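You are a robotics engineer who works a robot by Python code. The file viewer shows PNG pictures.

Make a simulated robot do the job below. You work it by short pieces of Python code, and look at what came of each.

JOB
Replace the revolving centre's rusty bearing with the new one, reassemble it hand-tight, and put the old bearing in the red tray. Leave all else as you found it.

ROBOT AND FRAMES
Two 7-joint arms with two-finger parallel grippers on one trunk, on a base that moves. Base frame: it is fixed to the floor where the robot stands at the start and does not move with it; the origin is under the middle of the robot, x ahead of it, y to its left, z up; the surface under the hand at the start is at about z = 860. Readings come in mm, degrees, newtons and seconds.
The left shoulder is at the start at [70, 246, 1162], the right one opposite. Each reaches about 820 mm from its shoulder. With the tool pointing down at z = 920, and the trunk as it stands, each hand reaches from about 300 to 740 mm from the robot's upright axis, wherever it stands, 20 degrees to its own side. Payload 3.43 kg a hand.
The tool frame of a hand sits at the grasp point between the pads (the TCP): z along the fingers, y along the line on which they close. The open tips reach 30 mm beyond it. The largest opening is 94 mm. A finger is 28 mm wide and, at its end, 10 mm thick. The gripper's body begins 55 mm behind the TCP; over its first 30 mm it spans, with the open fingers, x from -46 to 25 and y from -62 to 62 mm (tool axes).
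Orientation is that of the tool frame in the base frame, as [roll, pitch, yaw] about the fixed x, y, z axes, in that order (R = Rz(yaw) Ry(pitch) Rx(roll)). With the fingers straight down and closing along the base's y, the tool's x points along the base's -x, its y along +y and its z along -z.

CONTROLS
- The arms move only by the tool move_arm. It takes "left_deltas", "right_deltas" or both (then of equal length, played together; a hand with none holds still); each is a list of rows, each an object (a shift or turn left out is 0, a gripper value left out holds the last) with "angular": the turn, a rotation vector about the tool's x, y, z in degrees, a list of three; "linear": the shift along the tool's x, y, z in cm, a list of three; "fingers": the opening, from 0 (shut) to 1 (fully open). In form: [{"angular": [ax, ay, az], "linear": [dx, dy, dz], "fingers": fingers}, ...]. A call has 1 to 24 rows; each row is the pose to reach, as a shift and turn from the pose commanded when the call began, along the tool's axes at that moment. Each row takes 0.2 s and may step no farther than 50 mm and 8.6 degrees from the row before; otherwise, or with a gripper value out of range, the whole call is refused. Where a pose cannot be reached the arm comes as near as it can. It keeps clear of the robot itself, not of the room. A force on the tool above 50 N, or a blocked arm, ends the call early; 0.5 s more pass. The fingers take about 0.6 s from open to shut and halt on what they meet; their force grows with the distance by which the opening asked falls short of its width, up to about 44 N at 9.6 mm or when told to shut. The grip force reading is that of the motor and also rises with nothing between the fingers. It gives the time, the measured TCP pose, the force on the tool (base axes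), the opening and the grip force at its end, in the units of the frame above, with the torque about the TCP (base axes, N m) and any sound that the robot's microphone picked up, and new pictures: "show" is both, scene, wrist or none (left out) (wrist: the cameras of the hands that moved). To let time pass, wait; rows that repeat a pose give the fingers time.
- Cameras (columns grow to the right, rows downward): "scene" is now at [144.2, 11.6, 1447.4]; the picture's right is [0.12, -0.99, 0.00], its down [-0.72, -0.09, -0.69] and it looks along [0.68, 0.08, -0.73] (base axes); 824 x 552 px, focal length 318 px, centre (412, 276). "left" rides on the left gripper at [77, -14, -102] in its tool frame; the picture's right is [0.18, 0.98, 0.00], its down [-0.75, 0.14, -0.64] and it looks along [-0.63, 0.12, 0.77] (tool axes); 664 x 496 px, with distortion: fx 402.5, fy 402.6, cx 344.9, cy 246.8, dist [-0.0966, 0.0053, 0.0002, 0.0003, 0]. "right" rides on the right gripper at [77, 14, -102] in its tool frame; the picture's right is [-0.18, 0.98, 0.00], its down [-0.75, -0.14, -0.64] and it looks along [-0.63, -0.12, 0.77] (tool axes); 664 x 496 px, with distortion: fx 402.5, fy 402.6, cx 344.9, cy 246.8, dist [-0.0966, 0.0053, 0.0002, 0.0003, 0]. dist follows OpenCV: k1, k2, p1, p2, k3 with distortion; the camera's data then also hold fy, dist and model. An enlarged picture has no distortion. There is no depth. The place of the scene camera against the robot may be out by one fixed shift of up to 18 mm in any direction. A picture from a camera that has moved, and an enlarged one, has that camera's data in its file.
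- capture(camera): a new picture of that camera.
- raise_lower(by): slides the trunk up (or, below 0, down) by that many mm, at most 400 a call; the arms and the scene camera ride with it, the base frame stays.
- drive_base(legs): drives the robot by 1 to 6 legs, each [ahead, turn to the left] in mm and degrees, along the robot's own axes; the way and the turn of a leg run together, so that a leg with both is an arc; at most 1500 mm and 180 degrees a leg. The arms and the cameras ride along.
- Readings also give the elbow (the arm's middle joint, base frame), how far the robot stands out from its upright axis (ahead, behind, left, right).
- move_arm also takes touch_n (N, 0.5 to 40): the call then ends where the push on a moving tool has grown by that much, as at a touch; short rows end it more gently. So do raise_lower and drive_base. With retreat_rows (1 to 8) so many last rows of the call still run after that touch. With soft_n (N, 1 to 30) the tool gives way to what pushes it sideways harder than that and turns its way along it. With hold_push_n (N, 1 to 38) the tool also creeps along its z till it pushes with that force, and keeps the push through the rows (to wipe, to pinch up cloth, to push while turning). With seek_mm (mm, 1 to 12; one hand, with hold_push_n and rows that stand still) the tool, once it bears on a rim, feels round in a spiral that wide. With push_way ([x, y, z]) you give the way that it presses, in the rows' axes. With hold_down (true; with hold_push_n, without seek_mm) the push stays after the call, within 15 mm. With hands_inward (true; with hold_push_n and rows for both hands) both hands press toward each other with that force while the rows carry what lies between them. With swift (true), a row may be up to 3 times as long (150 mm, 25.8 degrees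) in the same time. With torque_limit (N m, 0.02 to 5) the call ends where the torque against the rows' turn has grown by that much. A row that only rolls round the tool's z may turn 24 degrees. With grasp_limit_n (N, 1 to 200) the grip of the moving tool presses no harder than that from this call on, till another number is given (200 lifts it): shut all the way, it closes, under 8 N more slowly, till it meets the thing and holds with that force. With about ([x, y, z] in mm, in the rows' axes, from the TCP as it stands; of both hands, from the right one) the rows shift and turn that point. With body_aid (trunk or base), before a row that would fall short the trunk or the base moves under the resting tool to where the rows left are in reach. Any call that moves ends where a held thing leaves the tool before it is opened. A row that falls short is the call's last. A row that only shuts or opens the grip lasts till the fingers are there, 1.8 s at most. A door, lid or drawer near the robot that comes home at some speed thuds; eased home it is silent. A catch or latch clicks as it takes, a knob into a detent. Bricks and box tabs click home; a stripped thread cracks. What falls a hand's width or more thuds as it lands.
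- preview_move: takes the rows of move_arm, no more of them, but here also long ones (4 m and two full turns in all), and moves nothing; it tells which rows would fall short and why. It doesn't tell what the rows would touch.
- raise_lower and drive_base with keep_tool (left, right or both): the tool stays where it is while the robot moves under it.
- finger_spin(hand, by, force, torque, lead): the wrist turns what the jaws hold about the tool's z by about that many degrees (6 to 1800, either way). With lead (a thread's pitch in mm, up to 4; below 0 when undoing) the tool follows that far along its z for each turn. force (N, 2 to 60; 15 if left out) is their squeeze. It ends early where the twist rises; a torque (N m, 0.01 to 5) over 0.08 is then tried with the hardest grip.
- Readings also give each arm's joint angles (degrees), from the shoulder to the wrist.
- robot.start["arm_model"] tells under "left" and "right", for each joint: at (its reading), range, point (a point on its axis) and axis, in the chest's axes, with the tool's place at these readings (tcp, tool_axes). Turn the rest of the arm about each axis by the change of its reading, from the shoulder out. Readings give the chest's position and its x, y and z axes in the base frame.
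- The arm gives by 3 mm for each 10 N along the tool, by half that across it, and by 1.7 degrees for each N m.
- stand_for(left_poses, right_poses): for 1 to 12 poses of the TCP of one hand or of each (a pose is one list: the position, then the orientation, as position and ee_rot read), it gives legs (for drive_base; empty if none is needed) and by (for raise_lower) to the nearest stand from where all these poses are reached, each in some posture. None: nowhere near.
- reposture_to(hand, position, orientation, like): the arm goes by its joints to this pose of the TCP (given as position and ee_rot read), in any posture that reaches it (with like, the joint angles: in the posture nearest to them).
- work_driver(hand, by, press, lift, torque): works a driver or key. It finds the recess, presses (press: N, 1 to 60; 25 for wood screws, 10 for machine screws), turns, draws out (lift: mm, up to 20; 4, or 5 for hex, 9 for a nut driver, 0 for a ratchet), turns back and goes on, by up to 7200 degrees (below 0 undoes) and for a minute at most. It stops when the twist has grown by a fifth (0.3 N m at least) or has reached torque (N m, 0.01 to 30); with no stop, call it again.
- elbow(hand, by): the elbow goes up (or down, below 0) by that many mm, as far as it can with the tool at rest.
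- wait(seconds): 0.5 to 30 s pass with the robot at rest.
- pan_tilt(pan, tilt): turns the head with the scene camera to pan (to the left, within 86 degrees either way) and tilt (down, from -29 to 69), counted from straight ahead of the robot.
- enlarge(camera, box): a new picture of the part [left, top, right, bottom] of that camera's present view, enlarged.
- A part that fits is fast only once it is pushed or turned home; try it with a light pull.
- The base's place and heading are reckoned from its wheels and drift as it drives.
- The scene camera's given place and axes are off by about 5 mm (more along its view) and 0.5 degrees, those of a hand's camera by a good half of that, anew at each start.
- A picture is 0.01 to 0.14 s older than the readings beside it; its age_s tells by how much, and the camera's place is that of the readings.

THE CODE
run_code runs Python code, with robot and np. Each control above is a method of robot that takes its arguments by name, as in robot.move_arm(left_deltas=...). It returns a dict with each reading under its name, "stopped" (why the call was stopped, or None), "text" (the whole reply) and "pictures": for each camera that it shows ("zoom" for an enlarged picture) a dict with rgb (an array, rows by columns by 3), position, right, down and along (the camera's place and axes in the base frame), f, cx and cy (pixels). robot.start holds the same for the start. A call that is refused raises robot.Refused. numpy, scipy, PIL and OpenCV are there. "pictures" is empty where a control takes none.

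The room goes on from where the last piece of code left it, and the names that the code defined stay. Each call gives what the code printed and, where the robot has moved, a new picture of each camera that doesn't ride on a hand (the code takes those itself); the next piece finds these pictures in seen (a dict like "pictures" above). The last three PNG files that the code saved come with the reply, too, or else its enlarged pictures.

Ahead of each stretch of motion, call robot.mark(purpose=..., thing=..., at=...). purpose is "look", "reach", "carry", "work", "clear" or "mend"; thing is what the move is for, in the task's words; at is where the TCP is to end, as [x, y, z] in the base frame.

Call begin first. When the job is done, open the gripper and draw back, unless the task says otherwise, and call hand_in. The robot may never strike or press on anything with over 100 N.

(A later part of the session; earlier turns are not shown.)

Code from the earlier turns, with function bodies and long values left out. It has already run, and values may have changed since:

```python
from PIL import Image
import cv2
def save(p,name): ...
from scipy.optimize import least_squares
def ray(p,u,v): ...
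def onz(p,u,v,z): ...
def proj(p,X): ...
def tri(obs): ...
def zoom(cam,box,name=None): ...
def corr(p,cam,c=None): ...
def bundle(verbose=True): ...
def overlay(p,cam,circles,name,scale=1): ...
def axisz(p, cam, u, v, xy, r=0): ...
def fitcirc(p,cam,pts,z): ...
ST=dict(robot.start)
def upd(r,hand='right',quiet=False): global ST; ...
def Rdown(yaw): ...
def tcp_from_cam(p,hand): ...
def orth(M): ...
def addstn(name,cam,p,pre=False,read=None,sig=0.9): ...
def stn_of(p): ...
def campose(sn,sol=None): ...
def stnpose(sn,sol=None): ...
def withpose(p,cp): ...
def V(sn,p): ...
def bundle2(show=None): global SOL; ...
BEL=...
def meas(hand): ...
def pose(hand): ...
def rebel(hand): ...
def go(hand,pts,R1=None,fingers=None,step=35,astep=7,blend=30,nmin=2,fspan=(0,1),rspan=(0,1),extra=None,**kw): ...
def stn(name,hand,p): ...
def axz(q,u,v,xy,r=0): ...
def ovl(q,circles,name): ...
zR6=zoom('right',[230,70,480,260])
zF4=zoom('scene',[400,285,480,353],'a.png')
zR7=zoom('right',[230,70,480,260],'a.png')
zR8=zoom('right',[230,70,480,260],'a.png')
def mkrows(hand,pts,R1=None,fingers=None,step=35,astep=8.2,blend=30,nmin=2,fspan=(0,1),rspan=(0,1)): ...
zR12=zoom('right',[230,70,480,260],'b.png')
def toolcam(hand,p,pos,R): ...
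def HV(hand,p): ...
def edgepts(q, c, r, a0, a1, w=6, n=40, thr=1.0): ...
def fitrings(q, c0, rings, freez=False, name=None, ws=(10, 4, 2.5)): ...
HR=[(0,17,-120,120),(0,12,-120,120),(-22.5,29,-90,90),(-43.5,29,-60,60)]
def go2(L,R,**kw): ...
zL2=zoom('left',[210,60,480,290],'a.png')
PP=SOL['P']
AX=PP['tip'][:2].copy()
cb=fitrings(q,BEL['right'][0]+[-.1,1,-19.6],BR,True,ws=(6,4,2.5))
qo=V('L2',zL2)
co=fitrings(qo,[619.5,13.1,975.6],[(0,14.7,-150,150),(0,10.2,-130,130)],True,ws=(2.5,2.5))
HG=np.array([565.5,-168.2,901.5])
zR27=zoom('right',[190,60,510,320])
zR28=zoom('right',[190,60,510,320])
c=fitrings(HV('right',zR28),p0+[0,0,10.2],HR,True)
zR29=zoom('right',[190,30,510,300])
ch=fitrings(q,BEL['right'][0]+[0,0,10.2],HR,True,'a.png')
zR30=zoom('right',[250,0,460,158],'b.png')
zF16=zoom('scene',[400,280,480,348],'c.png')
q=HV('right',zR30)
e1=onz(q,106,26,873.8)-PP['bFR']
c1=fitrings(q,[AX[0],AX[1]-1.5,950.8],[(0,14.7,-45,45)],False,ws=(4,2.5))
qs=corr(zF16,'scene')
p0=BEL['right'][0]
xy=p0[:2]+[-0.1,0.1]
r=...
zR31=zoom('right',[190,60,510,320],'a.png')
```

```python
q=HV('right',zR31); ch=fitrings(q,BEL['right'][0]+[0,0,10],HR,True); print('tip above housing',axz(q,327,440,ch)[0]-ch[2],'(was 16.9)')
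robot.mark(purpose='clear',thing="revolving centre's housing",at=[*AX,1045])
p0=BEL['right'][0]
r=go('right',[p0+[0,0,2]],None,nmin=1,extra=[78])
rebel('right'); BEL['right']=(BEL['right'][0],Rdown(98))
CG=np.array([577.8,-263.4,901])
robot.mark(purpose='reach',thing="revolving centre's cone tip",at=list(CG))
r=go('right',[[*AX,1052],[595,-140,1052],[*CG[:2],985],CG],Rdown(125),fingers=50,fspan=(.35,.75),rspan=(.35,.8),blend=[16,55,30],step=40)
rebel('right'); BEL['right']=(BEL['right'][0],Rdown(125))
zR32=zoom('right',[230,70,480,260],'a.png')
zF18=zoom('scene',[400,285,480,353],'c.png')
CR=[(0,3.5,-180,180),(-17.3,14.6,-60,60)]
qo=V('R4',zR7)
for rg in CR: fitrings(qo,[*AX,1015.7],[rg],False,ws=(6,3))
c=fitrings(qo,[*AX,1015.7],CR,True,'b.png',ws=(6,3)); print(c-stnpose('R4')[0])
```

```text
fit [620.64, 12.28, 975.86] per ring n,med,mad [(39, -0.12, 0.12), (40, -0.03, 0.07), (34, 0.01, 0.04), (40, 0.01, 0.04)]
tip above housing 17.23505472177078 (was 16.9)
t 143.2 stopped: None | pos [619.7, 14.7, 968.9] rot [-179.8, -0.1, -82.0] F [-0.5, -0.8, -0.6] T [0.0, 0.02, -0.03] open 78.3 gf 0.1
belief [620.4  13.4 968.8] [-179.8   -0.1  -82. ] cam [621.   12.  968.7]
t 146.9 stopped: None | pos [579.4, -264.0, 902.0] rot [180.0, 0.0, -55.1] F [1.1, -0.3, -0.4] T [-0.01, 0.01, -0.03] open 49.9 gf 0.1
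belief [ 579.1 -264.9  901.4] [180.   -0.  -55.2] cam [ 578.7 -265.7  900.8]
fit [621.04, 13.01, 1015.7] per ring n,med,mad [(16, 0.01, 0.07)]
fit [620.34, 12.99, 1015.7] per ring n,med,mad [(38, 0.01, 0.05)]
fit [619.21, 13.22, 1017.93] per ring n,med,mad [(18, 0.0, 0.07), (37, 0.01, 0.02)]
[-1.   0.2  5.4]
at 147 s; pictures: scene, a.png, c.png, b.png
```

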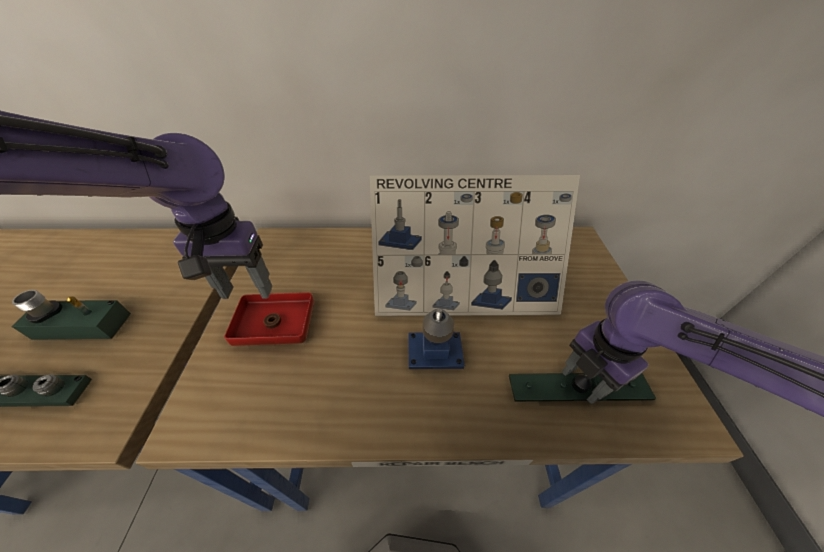

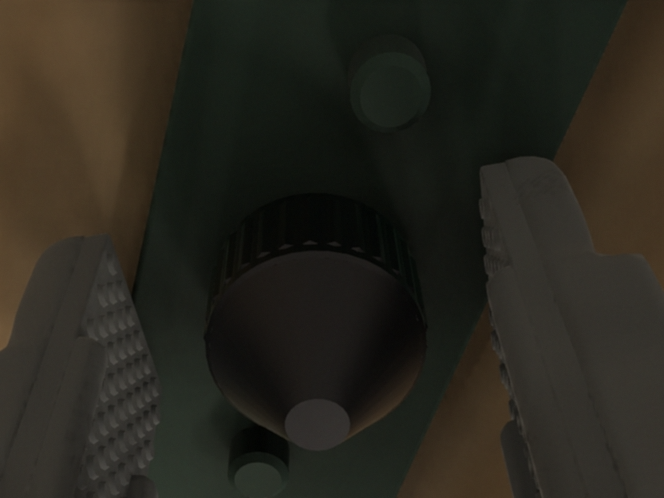

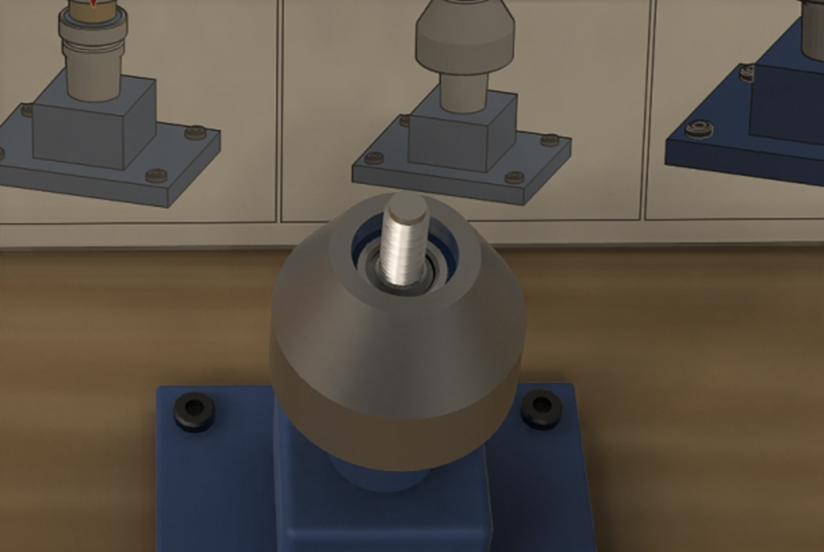

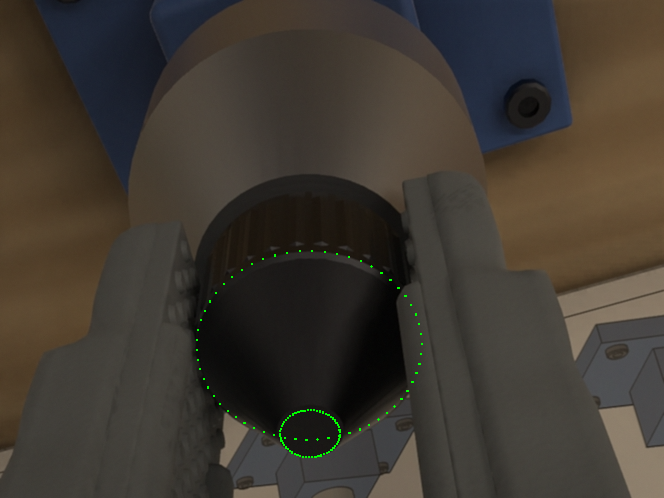

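```python
def ringcal(q,c,dz,r,a0,a1,w=4):
    for w_ in (w,2.5):
        e=edgepts(q,np.array(c)+[0,0,dz],r,a0,a1,w_); ry=[ray(q,u,v) for u,v in e]
        s=least_squares(lambda x:[np.linalg.norm((o+d*(c[2]+x[0]-o[2])/d[2])[:2]-c[:2])-x[1] for o,d in ry],[dz,r],loss='cauchy',f_scale=.1); dz,r=s.x
    print(len(e),np.round(s.x,2).tolist(),np.median(np.abs(s.fun)).round(3)); return dz,r
qo=V('R5',zR8); c=np.array([*AX,PP['tip2'][2]])
a=ringcal(qo,c,0,3.75,-180,180); b=ringcal(qo,c,-17.3,14.7,-130,130)
qo=V('R3',zR6); c=np.array([*AX,PP['tip'][2]])
a=ringcal(qo,c,0,3.75,-180,180); b=ringcal(qo,c,-17.3,14.7,-130,130)
CR=[(0,3.75,-180,180),(-17,15,-130,130)]
for sn,z,t in (('R5',zR8,(309.5,424)),('R3',zR6,(305,438)),('R4',zR7,(310,431)),('R9',zR12,(311,430))):
    qo=V(sn,z); c=fitrings(qo,onz(qo,*t,stnpose(sn)[0][2]+2.5),CR,True,ws=(4,2.5)); print(sn,c-stnpose(sn)[0])
q=HV('right',zR32); c=fitrings(q,onz(q,317,425,BEL['right'][0][2]-1),CR,True,'a.png',ws=(5,3,2.5)); print(c-BEL['right'][0])
print(onz(q,389,92,873.3)-PP['p3'],onz(q,258,481,873.3)-PP['p2'])
```

```text
37 [-0.16, 4.02] 0.058
38 [-16.82, 15.04] 0.067
38 [0.16, 4.0] 0.101
28 [-16.85, 14.91] 0.057
fit [620.61, 12.95, 1019.12] per ring n,med,mad [(16, 0.01, 0.03), (38, -0.0, 0.02)]
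R5 [-0.4  0.2  2.1]
fit [620.07, 12.96, 1016.6] per ring n,med,mad [(18, 0.02, 0.04), (39, -0.01, 0.03)]
R3 [ 1.6 -1.   3.2]
fit [620.46, 13.03, 1016.05] per ring n,med,mad [(20, 0.03, 0.03), (34, -0.01, 0.04)]
R4 [0.2 0.  3.5]
fit [578.22, -263.2, 901.36] per ring n,med,mad [(17, 0.06, 0.06), (35, -0.01, 0.02)]
R9 [-0.2  0.2  3.3]
fit [577.46, -263.43, 901.48] per ring n,med,mad [(18, 0.04, 0.04), (36, 0.0, 0.03)]
[-1.6  1.4  0.1]
[0.6 0.1 0. ] [-0.5  1.7  0. ]
at 147 s; pictures: a.png
```

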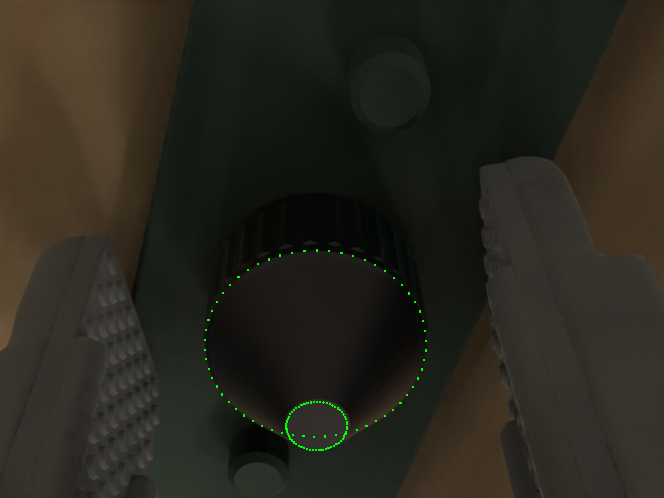

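```python
CR=[(0,4,-180,180),(-17,15,-130,130)]
p0=BEL['right'][0]+[-1.6,1.4,-2.1]
r=go('right',[p0],None,nmin=2,extra=[0])
zR33=zoom('right',[230,70,480,260]); q=HV('right',zR33); c=fitrings(q,p0+[0,0,2.2],CR,True,ws=(6,3,2.5)); print(c-p0)
robot.mark(purpose='carry',thing="revolving centre's cone tip",at=[*AX,1021])
r=go('right',[[*p0[:2],985],[595,-130,1058],[*AX,1058],[*AX,1038]],Rdown(200),blend=[35,55,10],rspan=(.2,.9),step=35)
rebel('right'); print(ST['right_joint angles'])
zR34=zoom('right',[230,50,480,260]); q=HV('right',zR34); cc=fitrings(q,BEL['right'][0]+[0,0,2.2],CR,True,'a.png',ws=(6,3,2.5)); print(cc-BEL['right'][0])
zR35=zoom('right',[220,0,470,188],'b.png'); print(proj(HV('right',zR35),[PP[k] for k in ('bNL','bNR','bFL','bFR')]))
zF19=zoom('scene',[400,280,480,348],'c.png')
```

```text
t 148.2 stopped: None | pos [577.2, -261.5, 899.7] rot [-180.0, 0.0, -55.1] F [0.2, 0.1, 0.0] T [0.05, -0.01, 0.0] open 29.0 gf 43.7
fit [577.52, -263.35, 900.75] per ring n,med,mad [(38, 0.03, 0.03), (29, -0.02, 0.03)]
[0.  0.1 1.5]
t 151.9 stopped: None | pos [618.6, 16.3, 1037.0] rot [179.8, -0.3, 20.1] F [1.0, 0.6, -1.1] T [0.04, -0.01, 0.03] open 29.0 gf 44.2
belief [ 619.4   14.9 1037.3] [179.8  -0.3  20.1] cam [ 620.2   13.5 1037.6]
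[97.3, 13.9, 92.1, 83.3, -44.9, -116.2, -91.5]
fit [619.25, 14.96, 1038.7] per ring n,med,mad [(38, 0.02, 0.04), (35, 0.0, 0.07)]
[-0.1  0.1  1.4]
[[168.6 317. ]
 [503.1 324.6]
 [148.4  61. ]
 [537.2  72.5]]
at 152 s; pictures: scene, a.png, b.png, c.png
```

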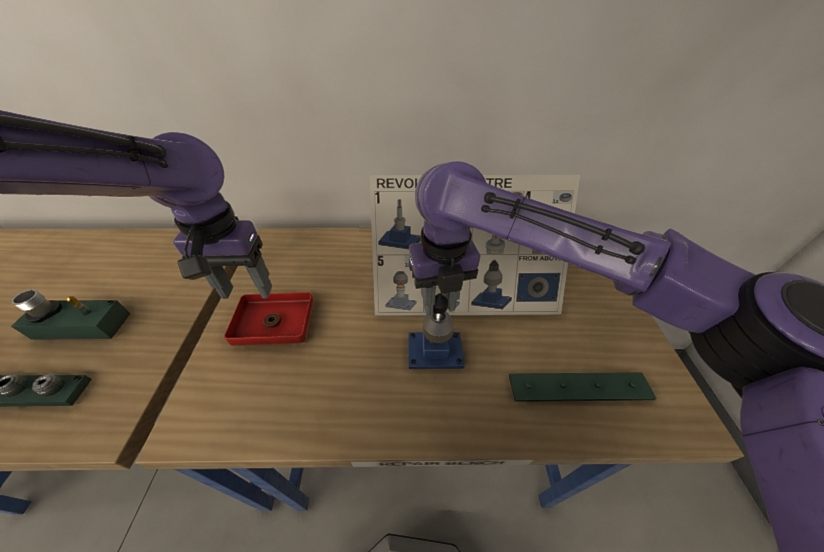

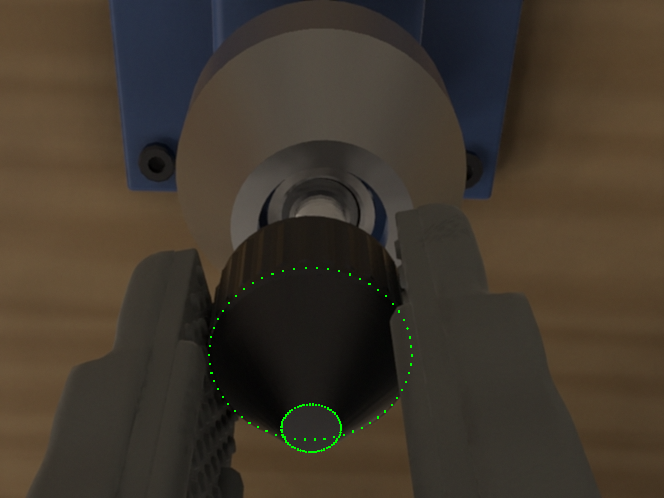

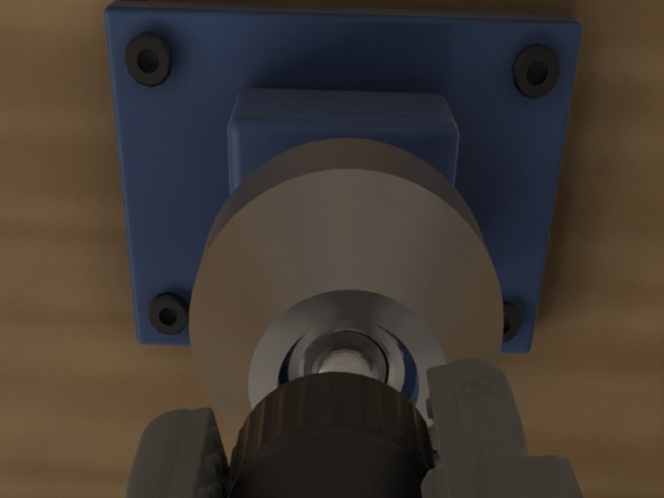

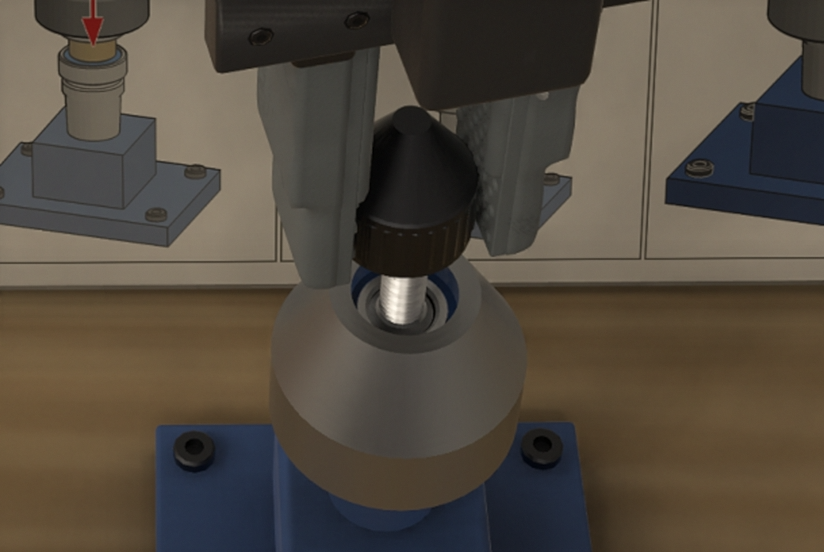

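```python
xy=AX+[0.1,0.1]
r=go('right',[[*xy,1034],[*xy,1018]],Rdown(200),step=2.5,blend=1.5,touch_n=4)
if r['stopped'] is None: rebel('right')
zR36=zoom('right',[220,0,490,260]); q=HV('right',zR36); cc=fitrings(q,BEL['right'][0]+[0,0,1.4],CR,True,ws=(4,3,2.5)); print(cc-BEL['right'][0]); save(zR36,'a.png')
print(proj(q,[PP[k] for k in ('bNL','bNR','bFL','bFR')]))
ch=fitrings(q,[AX[0],AX[1]-.5,980.8],[(0,17,-50,50),(-22.5,29,-70,70),(-43.5,29,-50,50)],True,'b.png',ws=(6,3,2.5)); print('cap-housing',cc-ch)
zF20=zoom('scene',[400,280,480,348],'c.png')
```

```text
t 154.6 stopped: stopped in row 11 (right hand): the force on the tool changed by as much as was asked; the commanded pose now lies on the row's line, as far along as the tool got | pos [621.1, 13.9, 1020.6] rot [-180.0, 0.3, 20.0] F [-0.7, -1.6, 0.0] T [0.03, -0.01, 0.0] open 29.0 gf 44.0
belief [ 620.7   12.3 1020.2] [180.    0.3  20. ] cam [ 620.2   10.7 1019.9]
fit [620.4, 12.36, 1021.56] per ring n,med,mad [(38, 0.04, 0.04), (31, -0.02, 0.08)]
[-0.3  0.   1.3]
[[178.9 250.1]
 [437.  255.6]
 [160.2  54.2]
 [463.6  62.7]]
fit [621.31, 12.01, 982.26] per ring n,med,mad [(40, -0.0, 0.05), (38, 0.0, 0.04), (39, 0.0, 0.05)]
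cap-housing [-0.9  0.4 39.3]
at 155 s; pictures: scene, a.png, b.png, c.png
```

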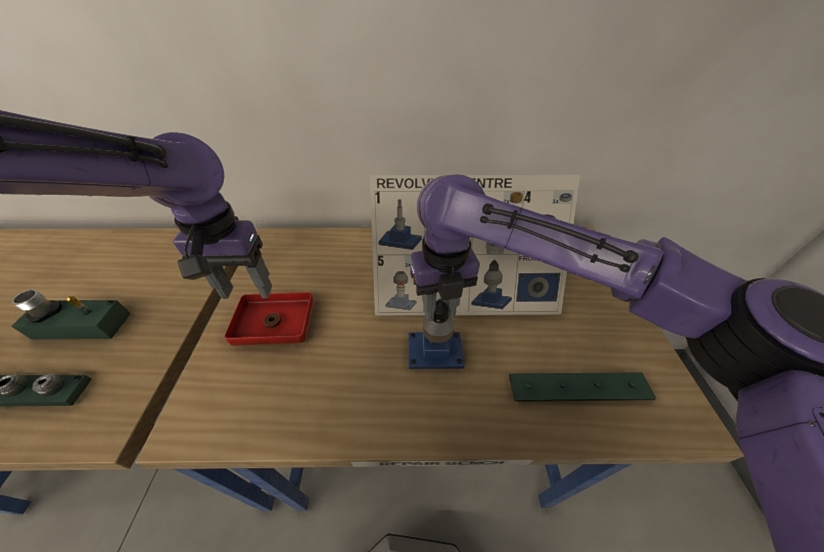

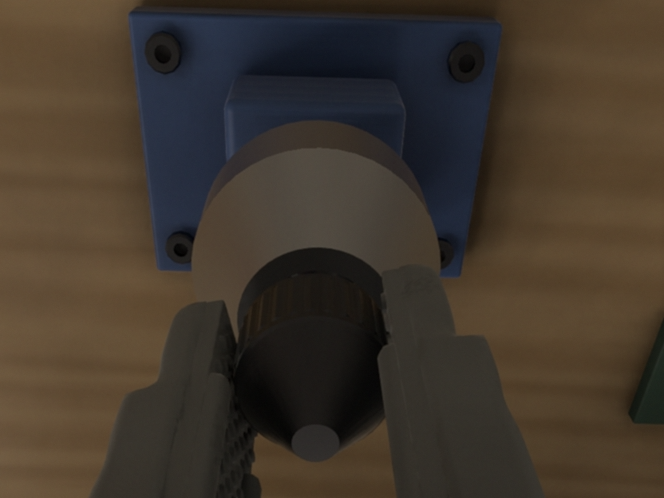

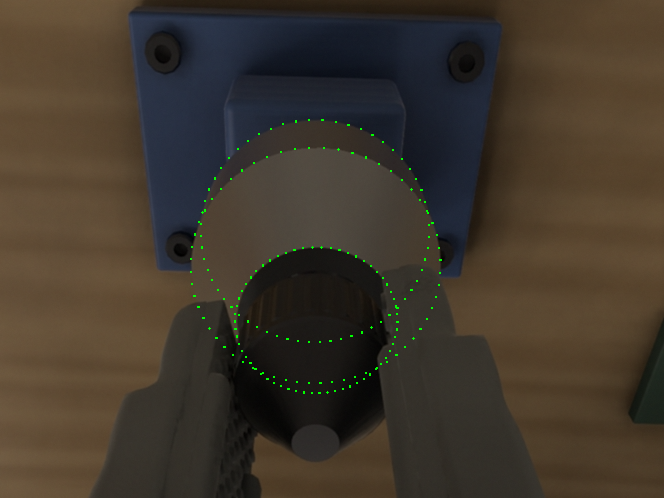

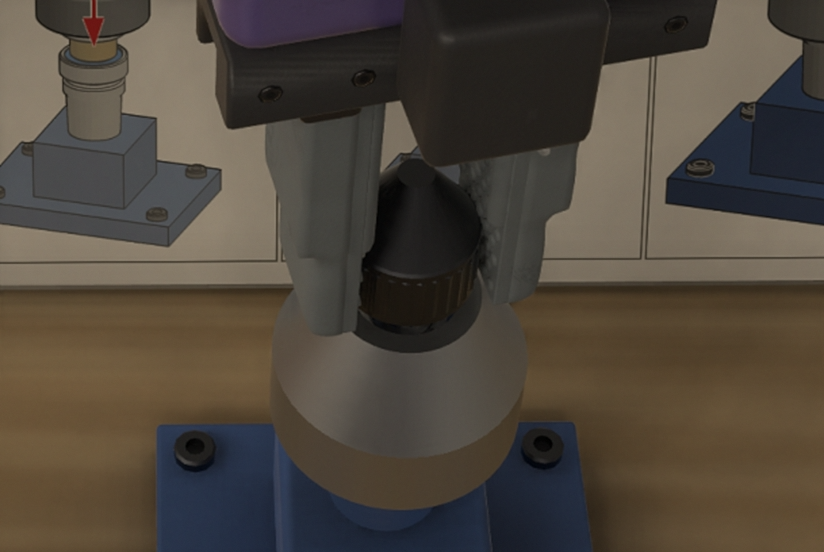

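```python
robot.mark(purpose='work',thing="revolving centre's cone tip (screw on hand-tight)",at=[*AX,1014])
rows=[{'angular':[0,0,a]} for a in (8,22,40,60,80,100,120,140,160,180,198,212,220)]
r=upd(robot.move_arm(right_deltas=rows,hold_push_n=3,torque_limit=0.3))
rebel('right'); print(ST['right_joint angles'])
def capcheck(name=None):
    z=zoom('right',[220,20,490,270]); q=HV('right',z)
    cc=fitrings(q,BEL['right'][0]+[0,0,1.6],CR,True,ws=(7,4,2.5))
    ch=fitrings(q,[AX[0],AX[1]-.3,980.8],[(0,17,-50,50),(-22.5,29,-70,70),(-43.5,29,-50,50)],True,ws=(7,3,2.5))
    print('cap-tcp',cc-BEL['right'][0],'cap-housing',cc-ch)
    if name: save(z,name)
capcheck('a.png')
zF21=zoom('scene',[400,280,480,348],'c.png')
```

```text
t 157.8 stopped: None | pos [620.4, 13.5, 1017.8] rot [180.0, -0.3, 159.8] F [0.3, 0.3, 1.3] T [0.02, 0.04, 0.03] open 29.0 gf 44.4
belief [ 620.5   12.5 1018.8] [179.9  -0.3 159.8] cam [ 620.5   11.5 1019.9]
[137.3, -6.5, 37.9, 83.7, -4.3, -70.4, 85.2]
fit [620.42, 12.4, 1020.22] per ring n,med,mad [(35, -0.01, 0.04), (31, 0.02, 0.06)]
fit [620.09, 12.15, 981.69] per ring n,med,mad [(40, 0.0, 0.05), (39, 0.0, 0.04), (40, 0.0, 0.05)]
cap-tcp [-0.  -0.1  1.4] cap-housing [ 0.3  0.2 38.5]
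at 158 s; pictures: scene, a.png, c.png
```

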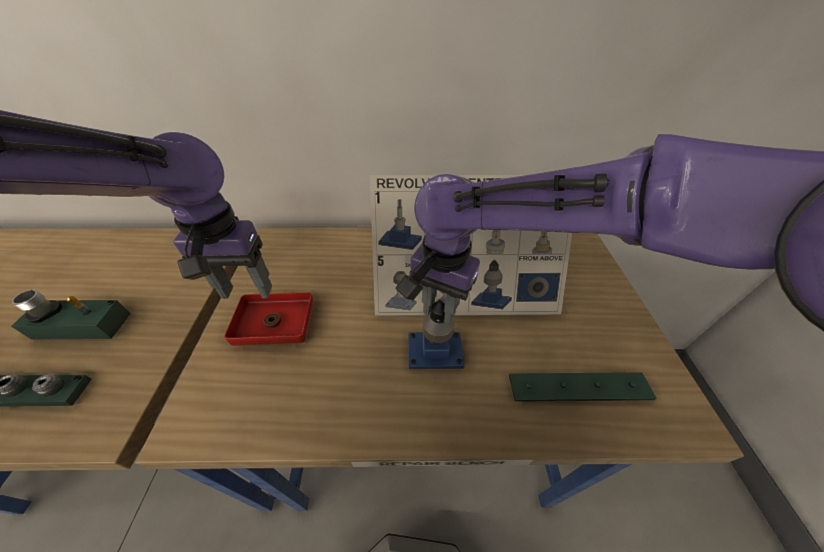

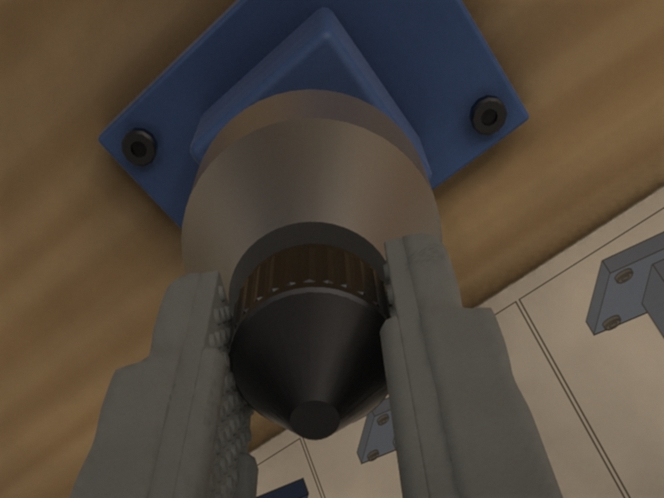

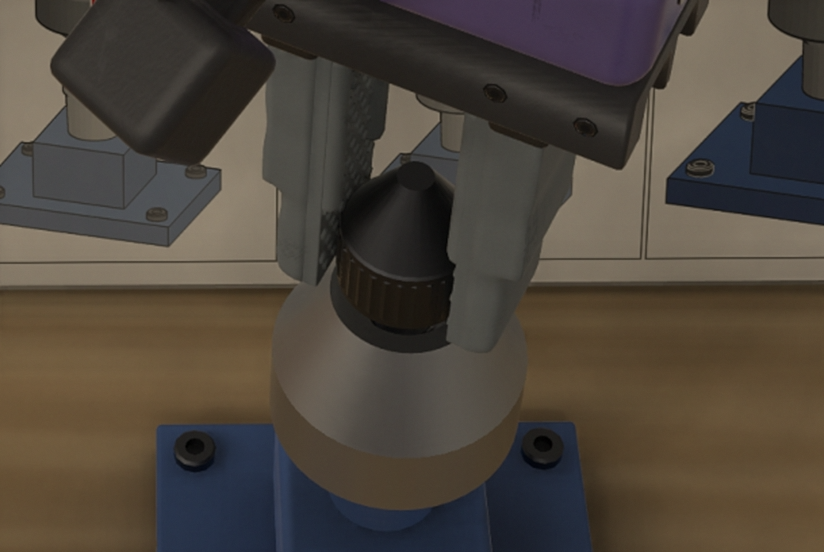

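```python
qo=V('R3',zR6); a=fitrings(qo,[*AX,1015.7],CR,True,ws=(5,3,2.5)); b=fitrings(qo,[*AX,981.5],[(0,17,-50,50),(-22.5,29,-70,70),(-43.5,29,-50,50)],True,ws=(7,3,2.5)); print('originally cap-housing',a-b)
r=upd(robot.finger_spin(hand='right',by=1800,force=20,torque=0.8,lead=1.5)); print(r['text'][-420:])
rebel('right'); print(ST['right_joint angles'])
capcheck('a.png')
zF22=zoom('scene',[400,285,480,353],'c.png')
```

```text
fit [620.4, 12.92, 1015.9] per ring n,med,mad [(37, 0.01, 0.04), (39, 0.0, 0.06)]
fit [619.88, 12.96, 982.12] per ring n,med,mad [(40, 0.0, 0.04), (39, 0.0, 0.03), (27, 0.0, 0.0)]
originally cap-housing [ 0.5 -0.  33.8]
t 221.4 stopped: None | pos [619.2, 13.7, 1012.0] rot [179.9, -0.3, 155.0] F [0.1, 0.7, -1.0] T [-0.01, -0.01, -0.03] open 45.1 gf 0.0
    left_mean force: [0.06, 0.07, -0.05]
    right_mean force: [0.18, -0.12, 0.0]
e: 0.0
right_joint angles: [142.5, -15.8, 28.2, 83.9, 11.6, -66.2, 78.1]
right_elbow: [380.4, -155.1, 1362.3]
trunk travel left (down, up): [-740.0, 100.0]
robot x, y, heading: [115.6, -4.0, 0.1]
stands out: [561.0, 272.0, 421.0, 313.0]
chest position: [120.2, 0.8, 1161.2]
chest axes: [[1.0, -0.0003, -0.0003], [0.0003, 1.0, 0.0001], [0.0003, -0.0001, 1.0]]
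head pan, tilt: [7.0, 46.7]
fingers rolled: 1264.0
strokes: 9
belief [ 620.1   13.3 1012.1] [179.9  -0.3 155. ] cam [ 621.1   13.  1012.1]
[142.5, -15.8, 28.2, 83.9, 11.6, -66.2, 78.1]
fit [620.13, 13.0, 1016.1] per ring n,med,mad [(38, -0.02, 0.04), (22, 0.05, 0.1)]
fit [619.91, 13.22, 981.85] per ring n,med,mad [(40, 0.0, 0.05), (37, -0.0, 0.05), (40, -0.0, 0.05)]
cap-tcp [-0.  -0.3  4. ] cap-housing [ 0.2 -0.2 34.3]
at 221 s; pictures: scene, a.png, c.png
```

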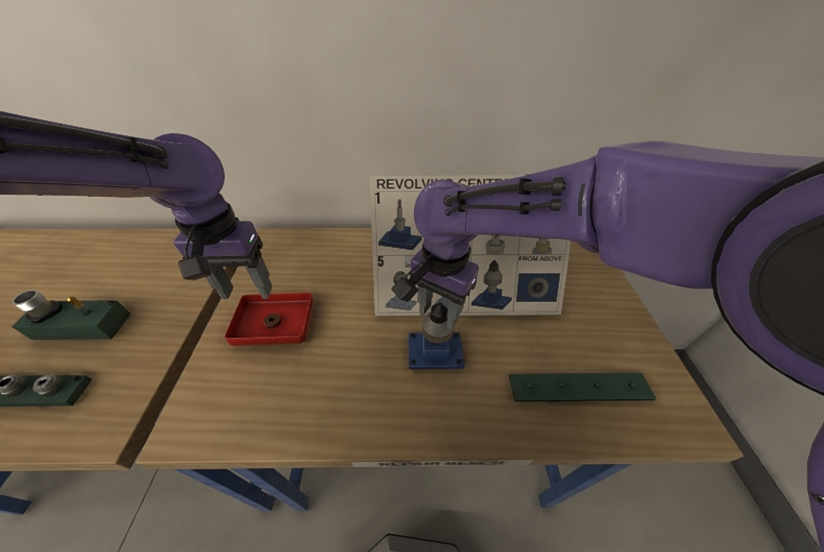

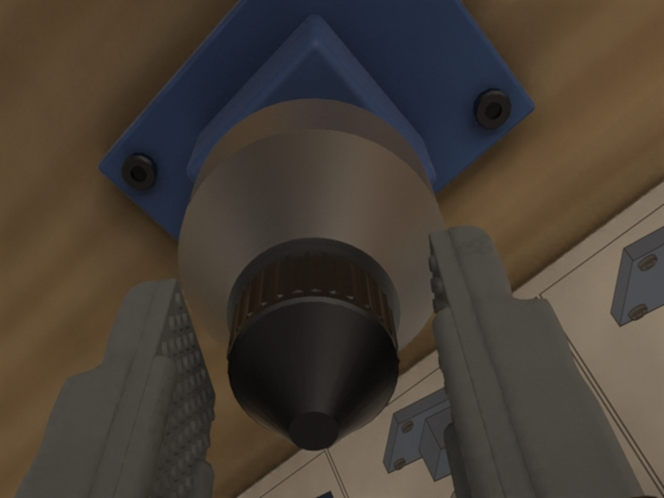

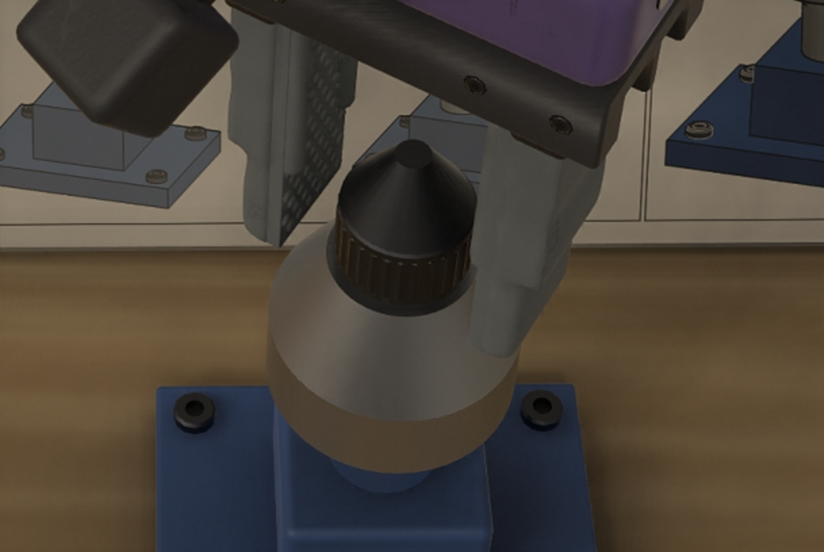

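```python
print(r['text'][:200]); print({k:v for k,v in r.items() if k not in robot.start})
rows=[{'angular':[0,0,-8],'linear':[0,0,-0.17]}]+[{'angular':[0,0,-a],'linear':[0,0,-0.17]} for a in (28,50,72,94,116,138,160,175)]
r=upd(robot.move_arm(right_deltas=rows))
r=upd(robot.finger_spin(hand='right',by=540,force=25,torque=0.8,lead=1.5)); print(r['text'][-420:])
rebel('right'); print(ST['right_joint angles'])
capcheck('a.png')
zF23=zoom('scene',[400,285,480,353],'c.png')
```

```text
time_s: 221.4
left_position: [592.1, 341.8, 1060.2]
left_ee_rot: [180.0, -0.1, -171.1]
left_force: [0.6, 0.2, -0.3]
left_mean force: [0.06, 0.07, -0.05]
left_wrist_torque: [-0.02, 0.02, -0.01]
left_op
{'left_mean force': [0.06, 0.07, -0.05], 'right_mean force': [0.18, -0.12, 0.0], 'fingers rolled': 1264.0, 'strokes': 9}
t 223.8 stopped: None | pos [621.5, 13.4, 1013.0] rot [179.8, 0.1, -29.8] F [-0.3, 0.6, 0.8] T [-0.03, 0.0, 0.02] open 45.1 gf 0.1
t 250.2 stopped: None | pos [621.6, 15.2, 1012.2] rot [179.9, 0.4, -29.1] F [-0.9, -0.6, -0.4] T [-0.02, 0.0, -0.01] open 45.7 gf 0.0
    left_mean force: [0.07, 0.27, -0.22]
    right_mean force: [-0.11, -1.12, 0.11]
per_force: 0.0
right_joint angles: [120.1, 7.6, 59.8, 83.5, -30.6, -84.7, -64.6]
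right_elbow: [447.0, -259.6, 1294.1]
trunk travel left (down, up): [-740.0, 100.0]
robot x, y, heading: [115.6, -4.0, 0.1]
stands out: [588.0, 272.0, 422.0, 331.0]
chest position: [118.9, 0.2, 1160.0]
chest axes: [[1.0, -0.0001, 0.0], [0.0001, 1.0, -0.0006], [0.0, 0.0006, 1.0]]
head pan, tilt: [7.0, 46.7]
fingers rolled: 540.0
strokes: 5
belief [ 620.5   14.2 1012. ] [179.9   0.4 -29.1] cam [ 619.4   13.2 1011.8]
[120.1, 7.6, 59.8, 83.5, -30.6, -84.7, -64.6]
fit [620.71, 13.26, 1016.13] per ring n,med,mad [(11, 0.01, 0.11), (16, -0.03, 0.12)]
fit [620.05, 13.05, 982.23] per ring n,med,mad [(40, -0.0, 0.05), (40, -0.0, 0.04), (40, -0.0, 0.0)]
cap-tcp [ 0.2 -0.9  4.1] cap-housing [ 0.7  0.2 33.9]
at 250 s; pictures: scene, a.png, c.png
```

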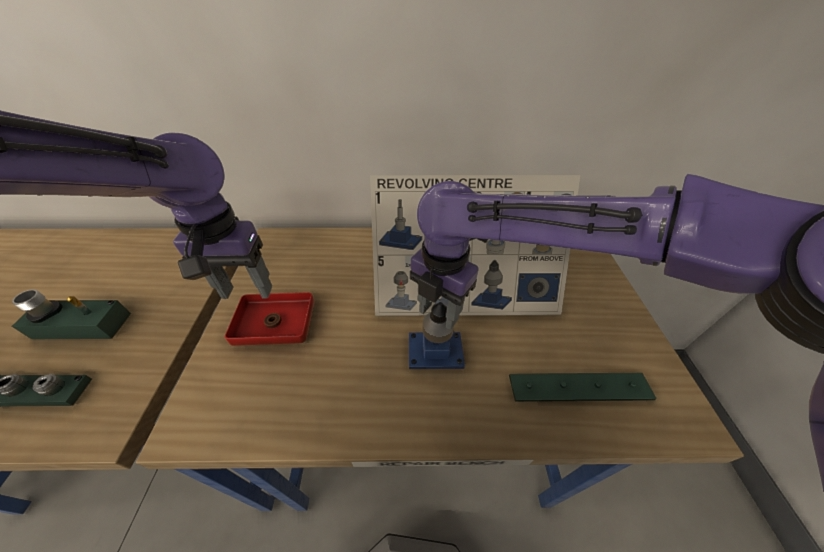

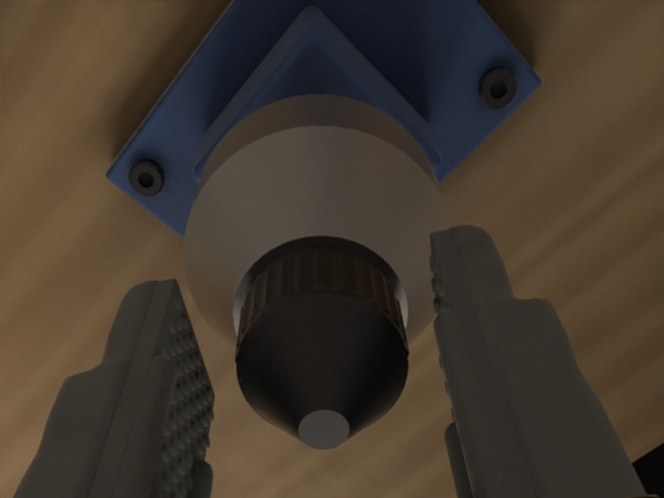

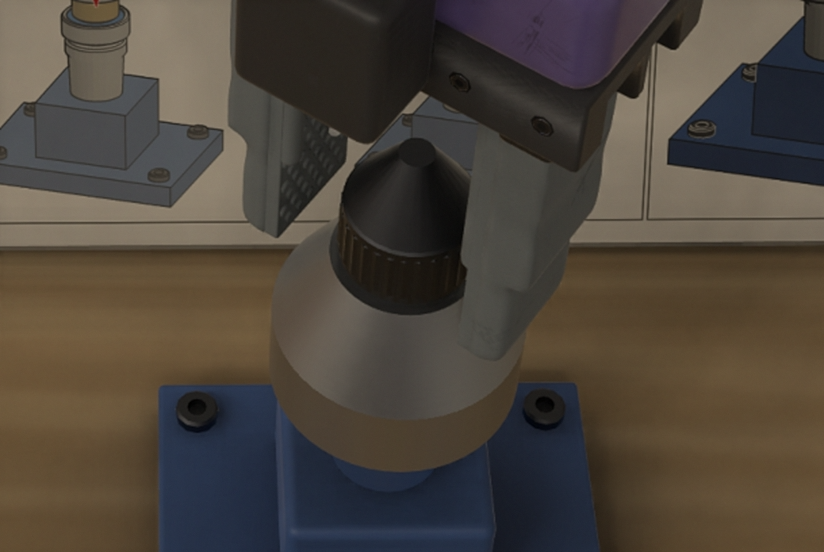

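```python
print(r['text'])
BEL['right']=(BEL['right'][0],Rdown(151))
p0=BEL['right'][0]+[0.1,-0.9,1.5]
r=go('right',[p0],None,nmin=1,extra=[0],grasp_limit_n=200)
za=zoom('right',[280,110,420,215],'a.png')
r=upd(robot.move_arm(right_deltas=[{'angular':[0,0,a]} for a in (2,4,6,8,10,12,14)],torque_limit=0.8)); print(r['text'][-200:])
zb=zoom('right',[280,110,420,215],'b.png')
zF24=zoom('scene',[400,285,480,353],'c.png')
```

```text
time_s: 250.2
left_position: [591.4, 341.3, 1059.9]
left_ee_rot: [180.0, -0.1, -171.1]
left_force: [-0.7, 0.8, 1.0]
left_mean force: [0.07, 0.27, -0.22]
left_wrist_torque: [-0.03, 0.03, 0.0]
left_opening: 55.6
left_gripper_force: 0.0
left_joint angles: [163.3, 22.5, -1.6, 106.5, -6.7, -67.5, 33.2]
left_elbow: [296.1, 356.2, 1407.9]
right_position: [621.6, 15.2, 1012.2]
right_ee_rot: [179.9, 0.4, -29.1]
right_force: [-0.9, -0.6, -0.4]
right_mean force: [-0.11, -1.12, 0.11]
right_wrist_torque: [-0.02, 0.0, -0.01]
right_opening: 45.7
right_gripper_force: 0.0
right_joint angles: [120.1, 7.6, 59.8, 83.5, -30.6, -84.7, -64.6]
right_elbow: [447.0, -259.6, 1294.1]
trunk travel left (down, up): [-740.0, 100.0]
robot x, y, heading: [115.6, -4.0, 0.1]
stands out: [588.0, 272.0, 422.0, 331.0]
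chest position: [118.9, 0.2, 1160.0]
chest axes: [[1.0, -0.0001, 0.0], [0.0001, 1.0, -0.0006], [0.0, 0.0006, 1.0]]
head pan, tilt: [7.0, 46.7]
fingers rolled: 540.0
strokes: 5
t 251.7 stopped: None | pos [620.6, 13.0, 1013.1] rot [179.9, 0.4, -29.1] F [-2.2, -0.6, 0.4] T [-0.01, 0.0, -0.03] open 29.0 gf 43.9
t 253.9 stopped: None | pos [619.3, 14.9, 1013.3] rot [179.8, 0.5, -42.7] F [-1.2, 0.2, -1.8] T [0.04, 0.02, 0.24] open 29.0 gf 44.1
5.6, -4.0, 0.1]
stands out: [571.0, 272.0, 421.0, 326.0]
chest position: [119.2, -0.4, 1159.9]
chest axes: [[1.0, 0.0, -0.0004], [0.0, 1.0, -0.0001], [0.0004, 0.0001, 1.0]]
head pan, tilt: [7.0, 46.7]
at 254 s; pictures: scene, a.png, b.png, c.png
```

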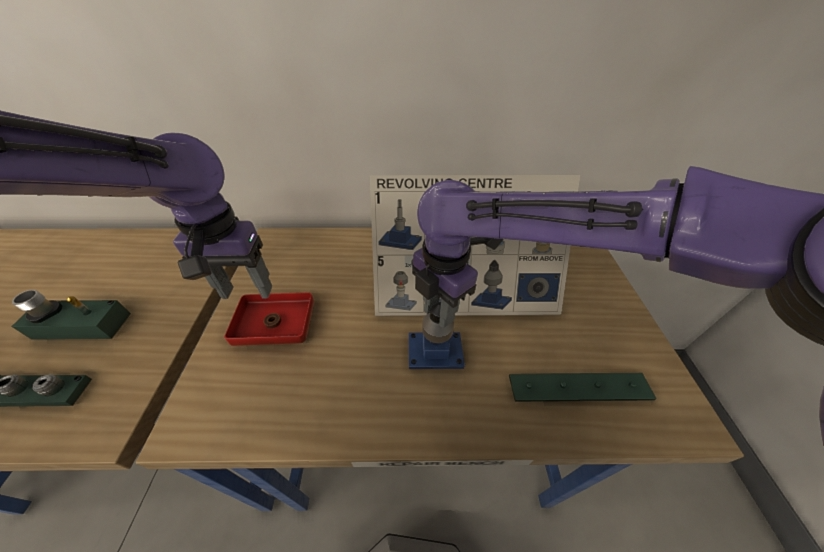

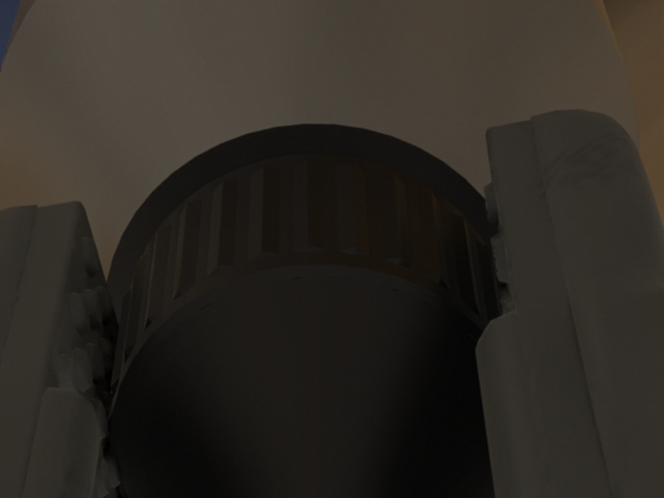

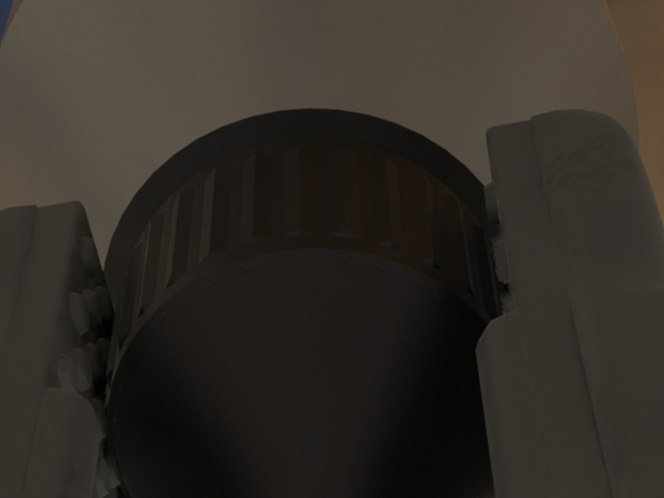

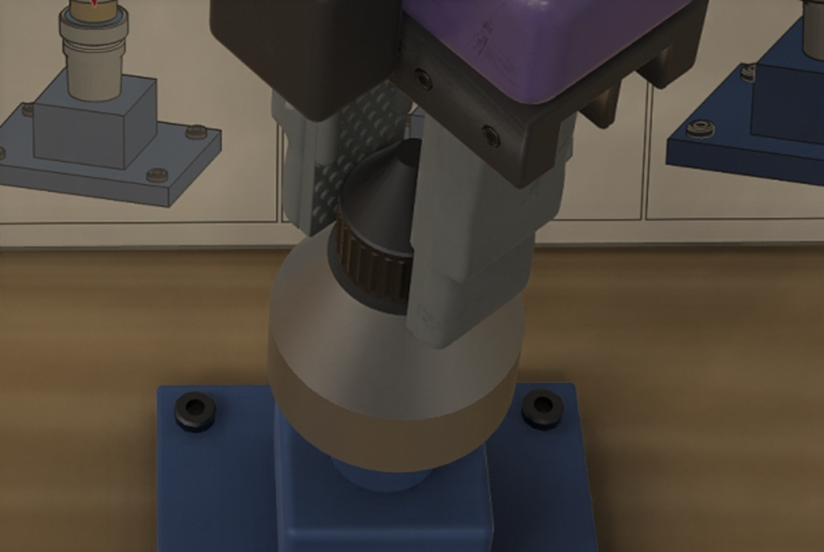

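```python
def align(ref,im,box):
    x0,y0,x1,y1=box; g=lambda a:cv2.cvtColor(a,cv2.COLOR_RGB2GRAY).astype(np.float32)
    T=g(ref)[y0:y1,x0:x1]; S=g(im)[y0-50:y1+50,x0-15:x1+15]
    T=cv2.resize(T,None,fx=4,fy=4,interpolation=cv2.INTER_CUBIC); S=cv2.resize(S,None,fx=4,fy=4,interpolation=cv2.INTER_CUBIC)
    m=cv2.matchTemplate(S,T,cv2.TM_CCOEFF_NORMED); _,_,_,l=cv2.minMaxLoc(m); return np.array([l[0]/4-15,l[1]/4-50])
tiles=[]
for z in (zF4,zF22,zF23,zF24):
    d=(align(zF4['rgb'],z['rgb'],(145,375,230,445))+align(zF4['rgb'],z['rgb'],(522,375,595,445)))/2; print(d)
    a=cv2.warpAffine(z['rgb'],np.float32([[1,0,-d[0]],[0,1,-d[1]]]),(824,552),flags=cv2.INTER_CUBIC)[130:330,315:495]
    a=np.clip((a/255.)**0.6*380,0,255).astype(np.uint8); a=cv2.resize(a,None,fx=2.4,fy=2.4,interpolation=cv2.INTER_CUBIC)
    for y in range(0,480,40): a[y,::6]=(0,255,0)
    tiles.append(a)
Image.fromarray(np.vstack([np.hstack(tiles[:2]),np.hstack(tiles[2:])])).save('a.png')
en=lambda z:np.clip((z['rgb']/255.)**0.7*600,0,255).astype(np.uint8)[80:400]
Image.fromarray(np.vstack([en(za),en(zb)])).save('b.png')
```

```text
[0. 0.]
[ 0.1 -3.1]
[ 2.6 -4.4]
[ 1.  -4.1]
at 254 s; pictures: a.png, b.png
```

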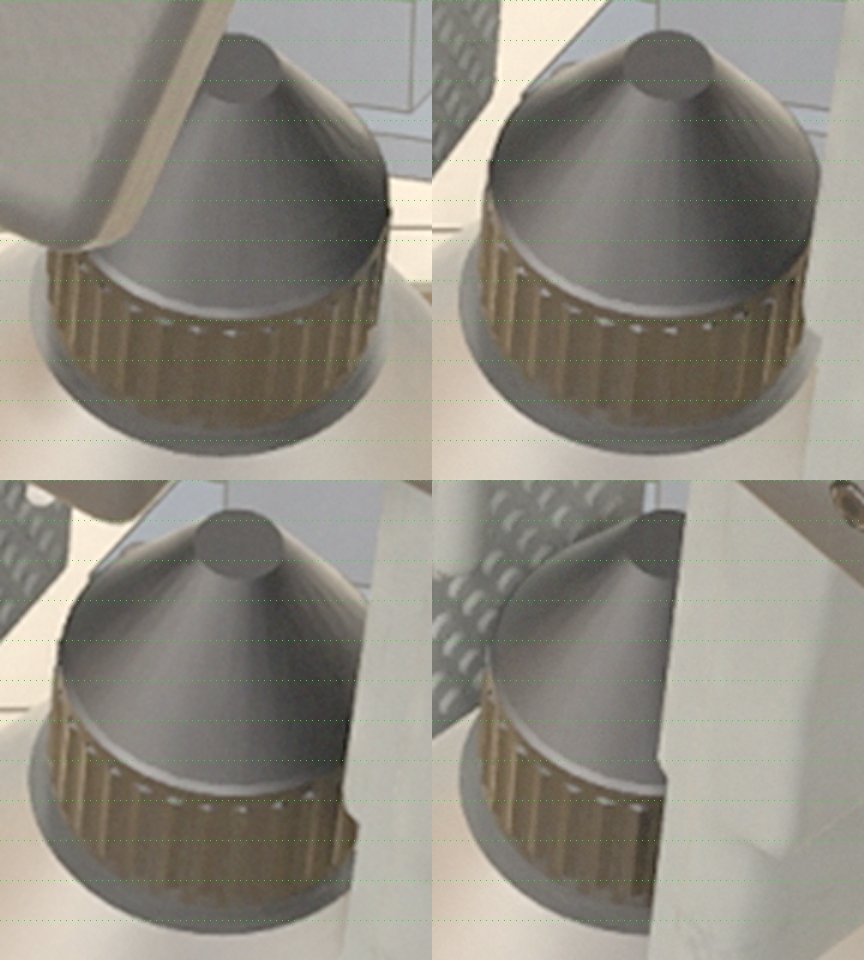

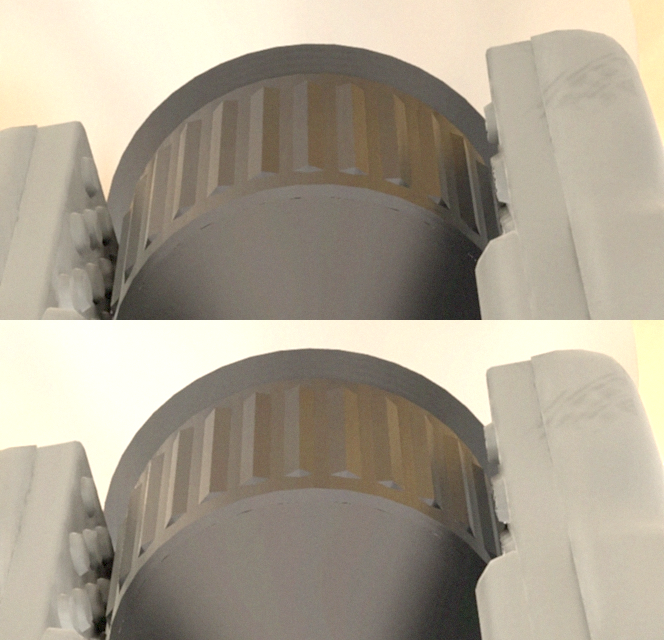

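```python
rebel('right'); BEL['right']=(BEL['right'][0],Rdown(137.2))
robot.mark(purpose='work',thing="revolving centre's cone tip (light pull to check)",at=[*AX,1014])
p0=BEL['right'][0]
r=go('right',[p0+[0,0,2.5]],None,nmin=3,extra=[None])
zc=zoom('right',[280,110,420,215],'b.png')
```

```text
belief [ 620.5   13.3 1013. ] [179.8   0.5 -42.7] cam [ 621.6   11.8 1012.7]
t 254.8 stopped: None | pos [619.3, 14.9, 1013.3] rot [179.9, 0.5, -42.9] F [-3.0, 0.4, -5.6] T [0.04, 0.0, 0.19] open 28.7 gf 44.1
at 255 s; pictures: scene, b.png
```

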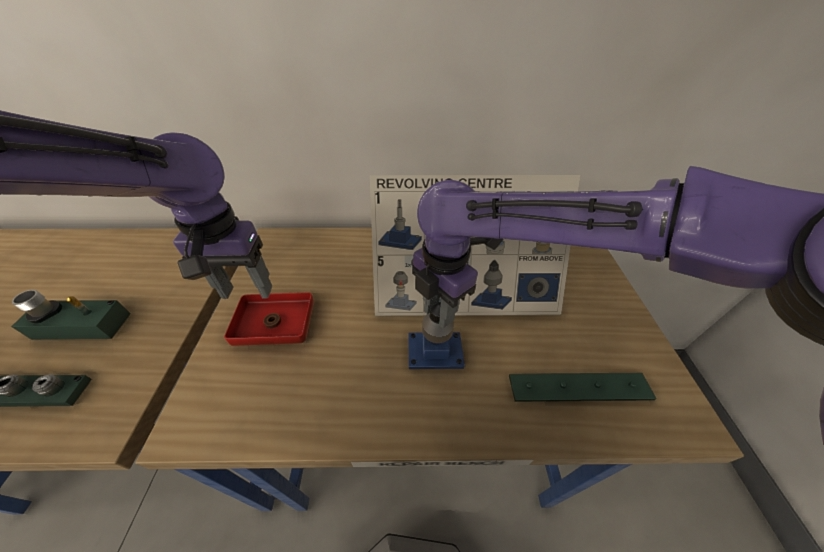

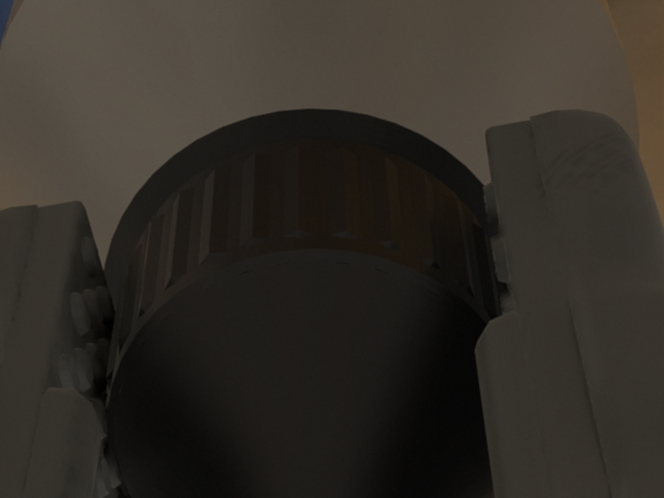

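```python
robot.mark(purpose='clear',thing="revolving centre",at=[560,-170,1110])
r=upd(robot.move_arm(right_deltas=[{'fingers':56/94}]))
r=go('right',[[*AX,1090],[560,-170,1110]],Rdown(100),fingers=90,blend=30,rspan=(.3,1))
zE1=zoom('scene',[380,275,500,380],'a.png')
zE2=zoom('scene',[190,165,700,470],'b.png')
```

```text
t 256.6 stopped: None | pos [619.1, 15.1, 1013.1] rot [179.9, 0.4, -43.1] F [-0.5, 1.0, 0.2] T [0.01, 0.0, 0.02] open 55.8 gf 0.1
    left_mean force: [0.01, 0.15, 0.14]
    right_mean force: [-0.26, -0.05, -0.26]
t 259.4 stopped: None | pos [559.0, -170.8, 1110.3] rot [-179.8, 0.5, -80.5] F [-0.2, -0.1, -0.4] T [0.0, -0.01, 0.02] open 90.1 gf 0.0
at 259 s; pictures: scene, a.png, b.png
```

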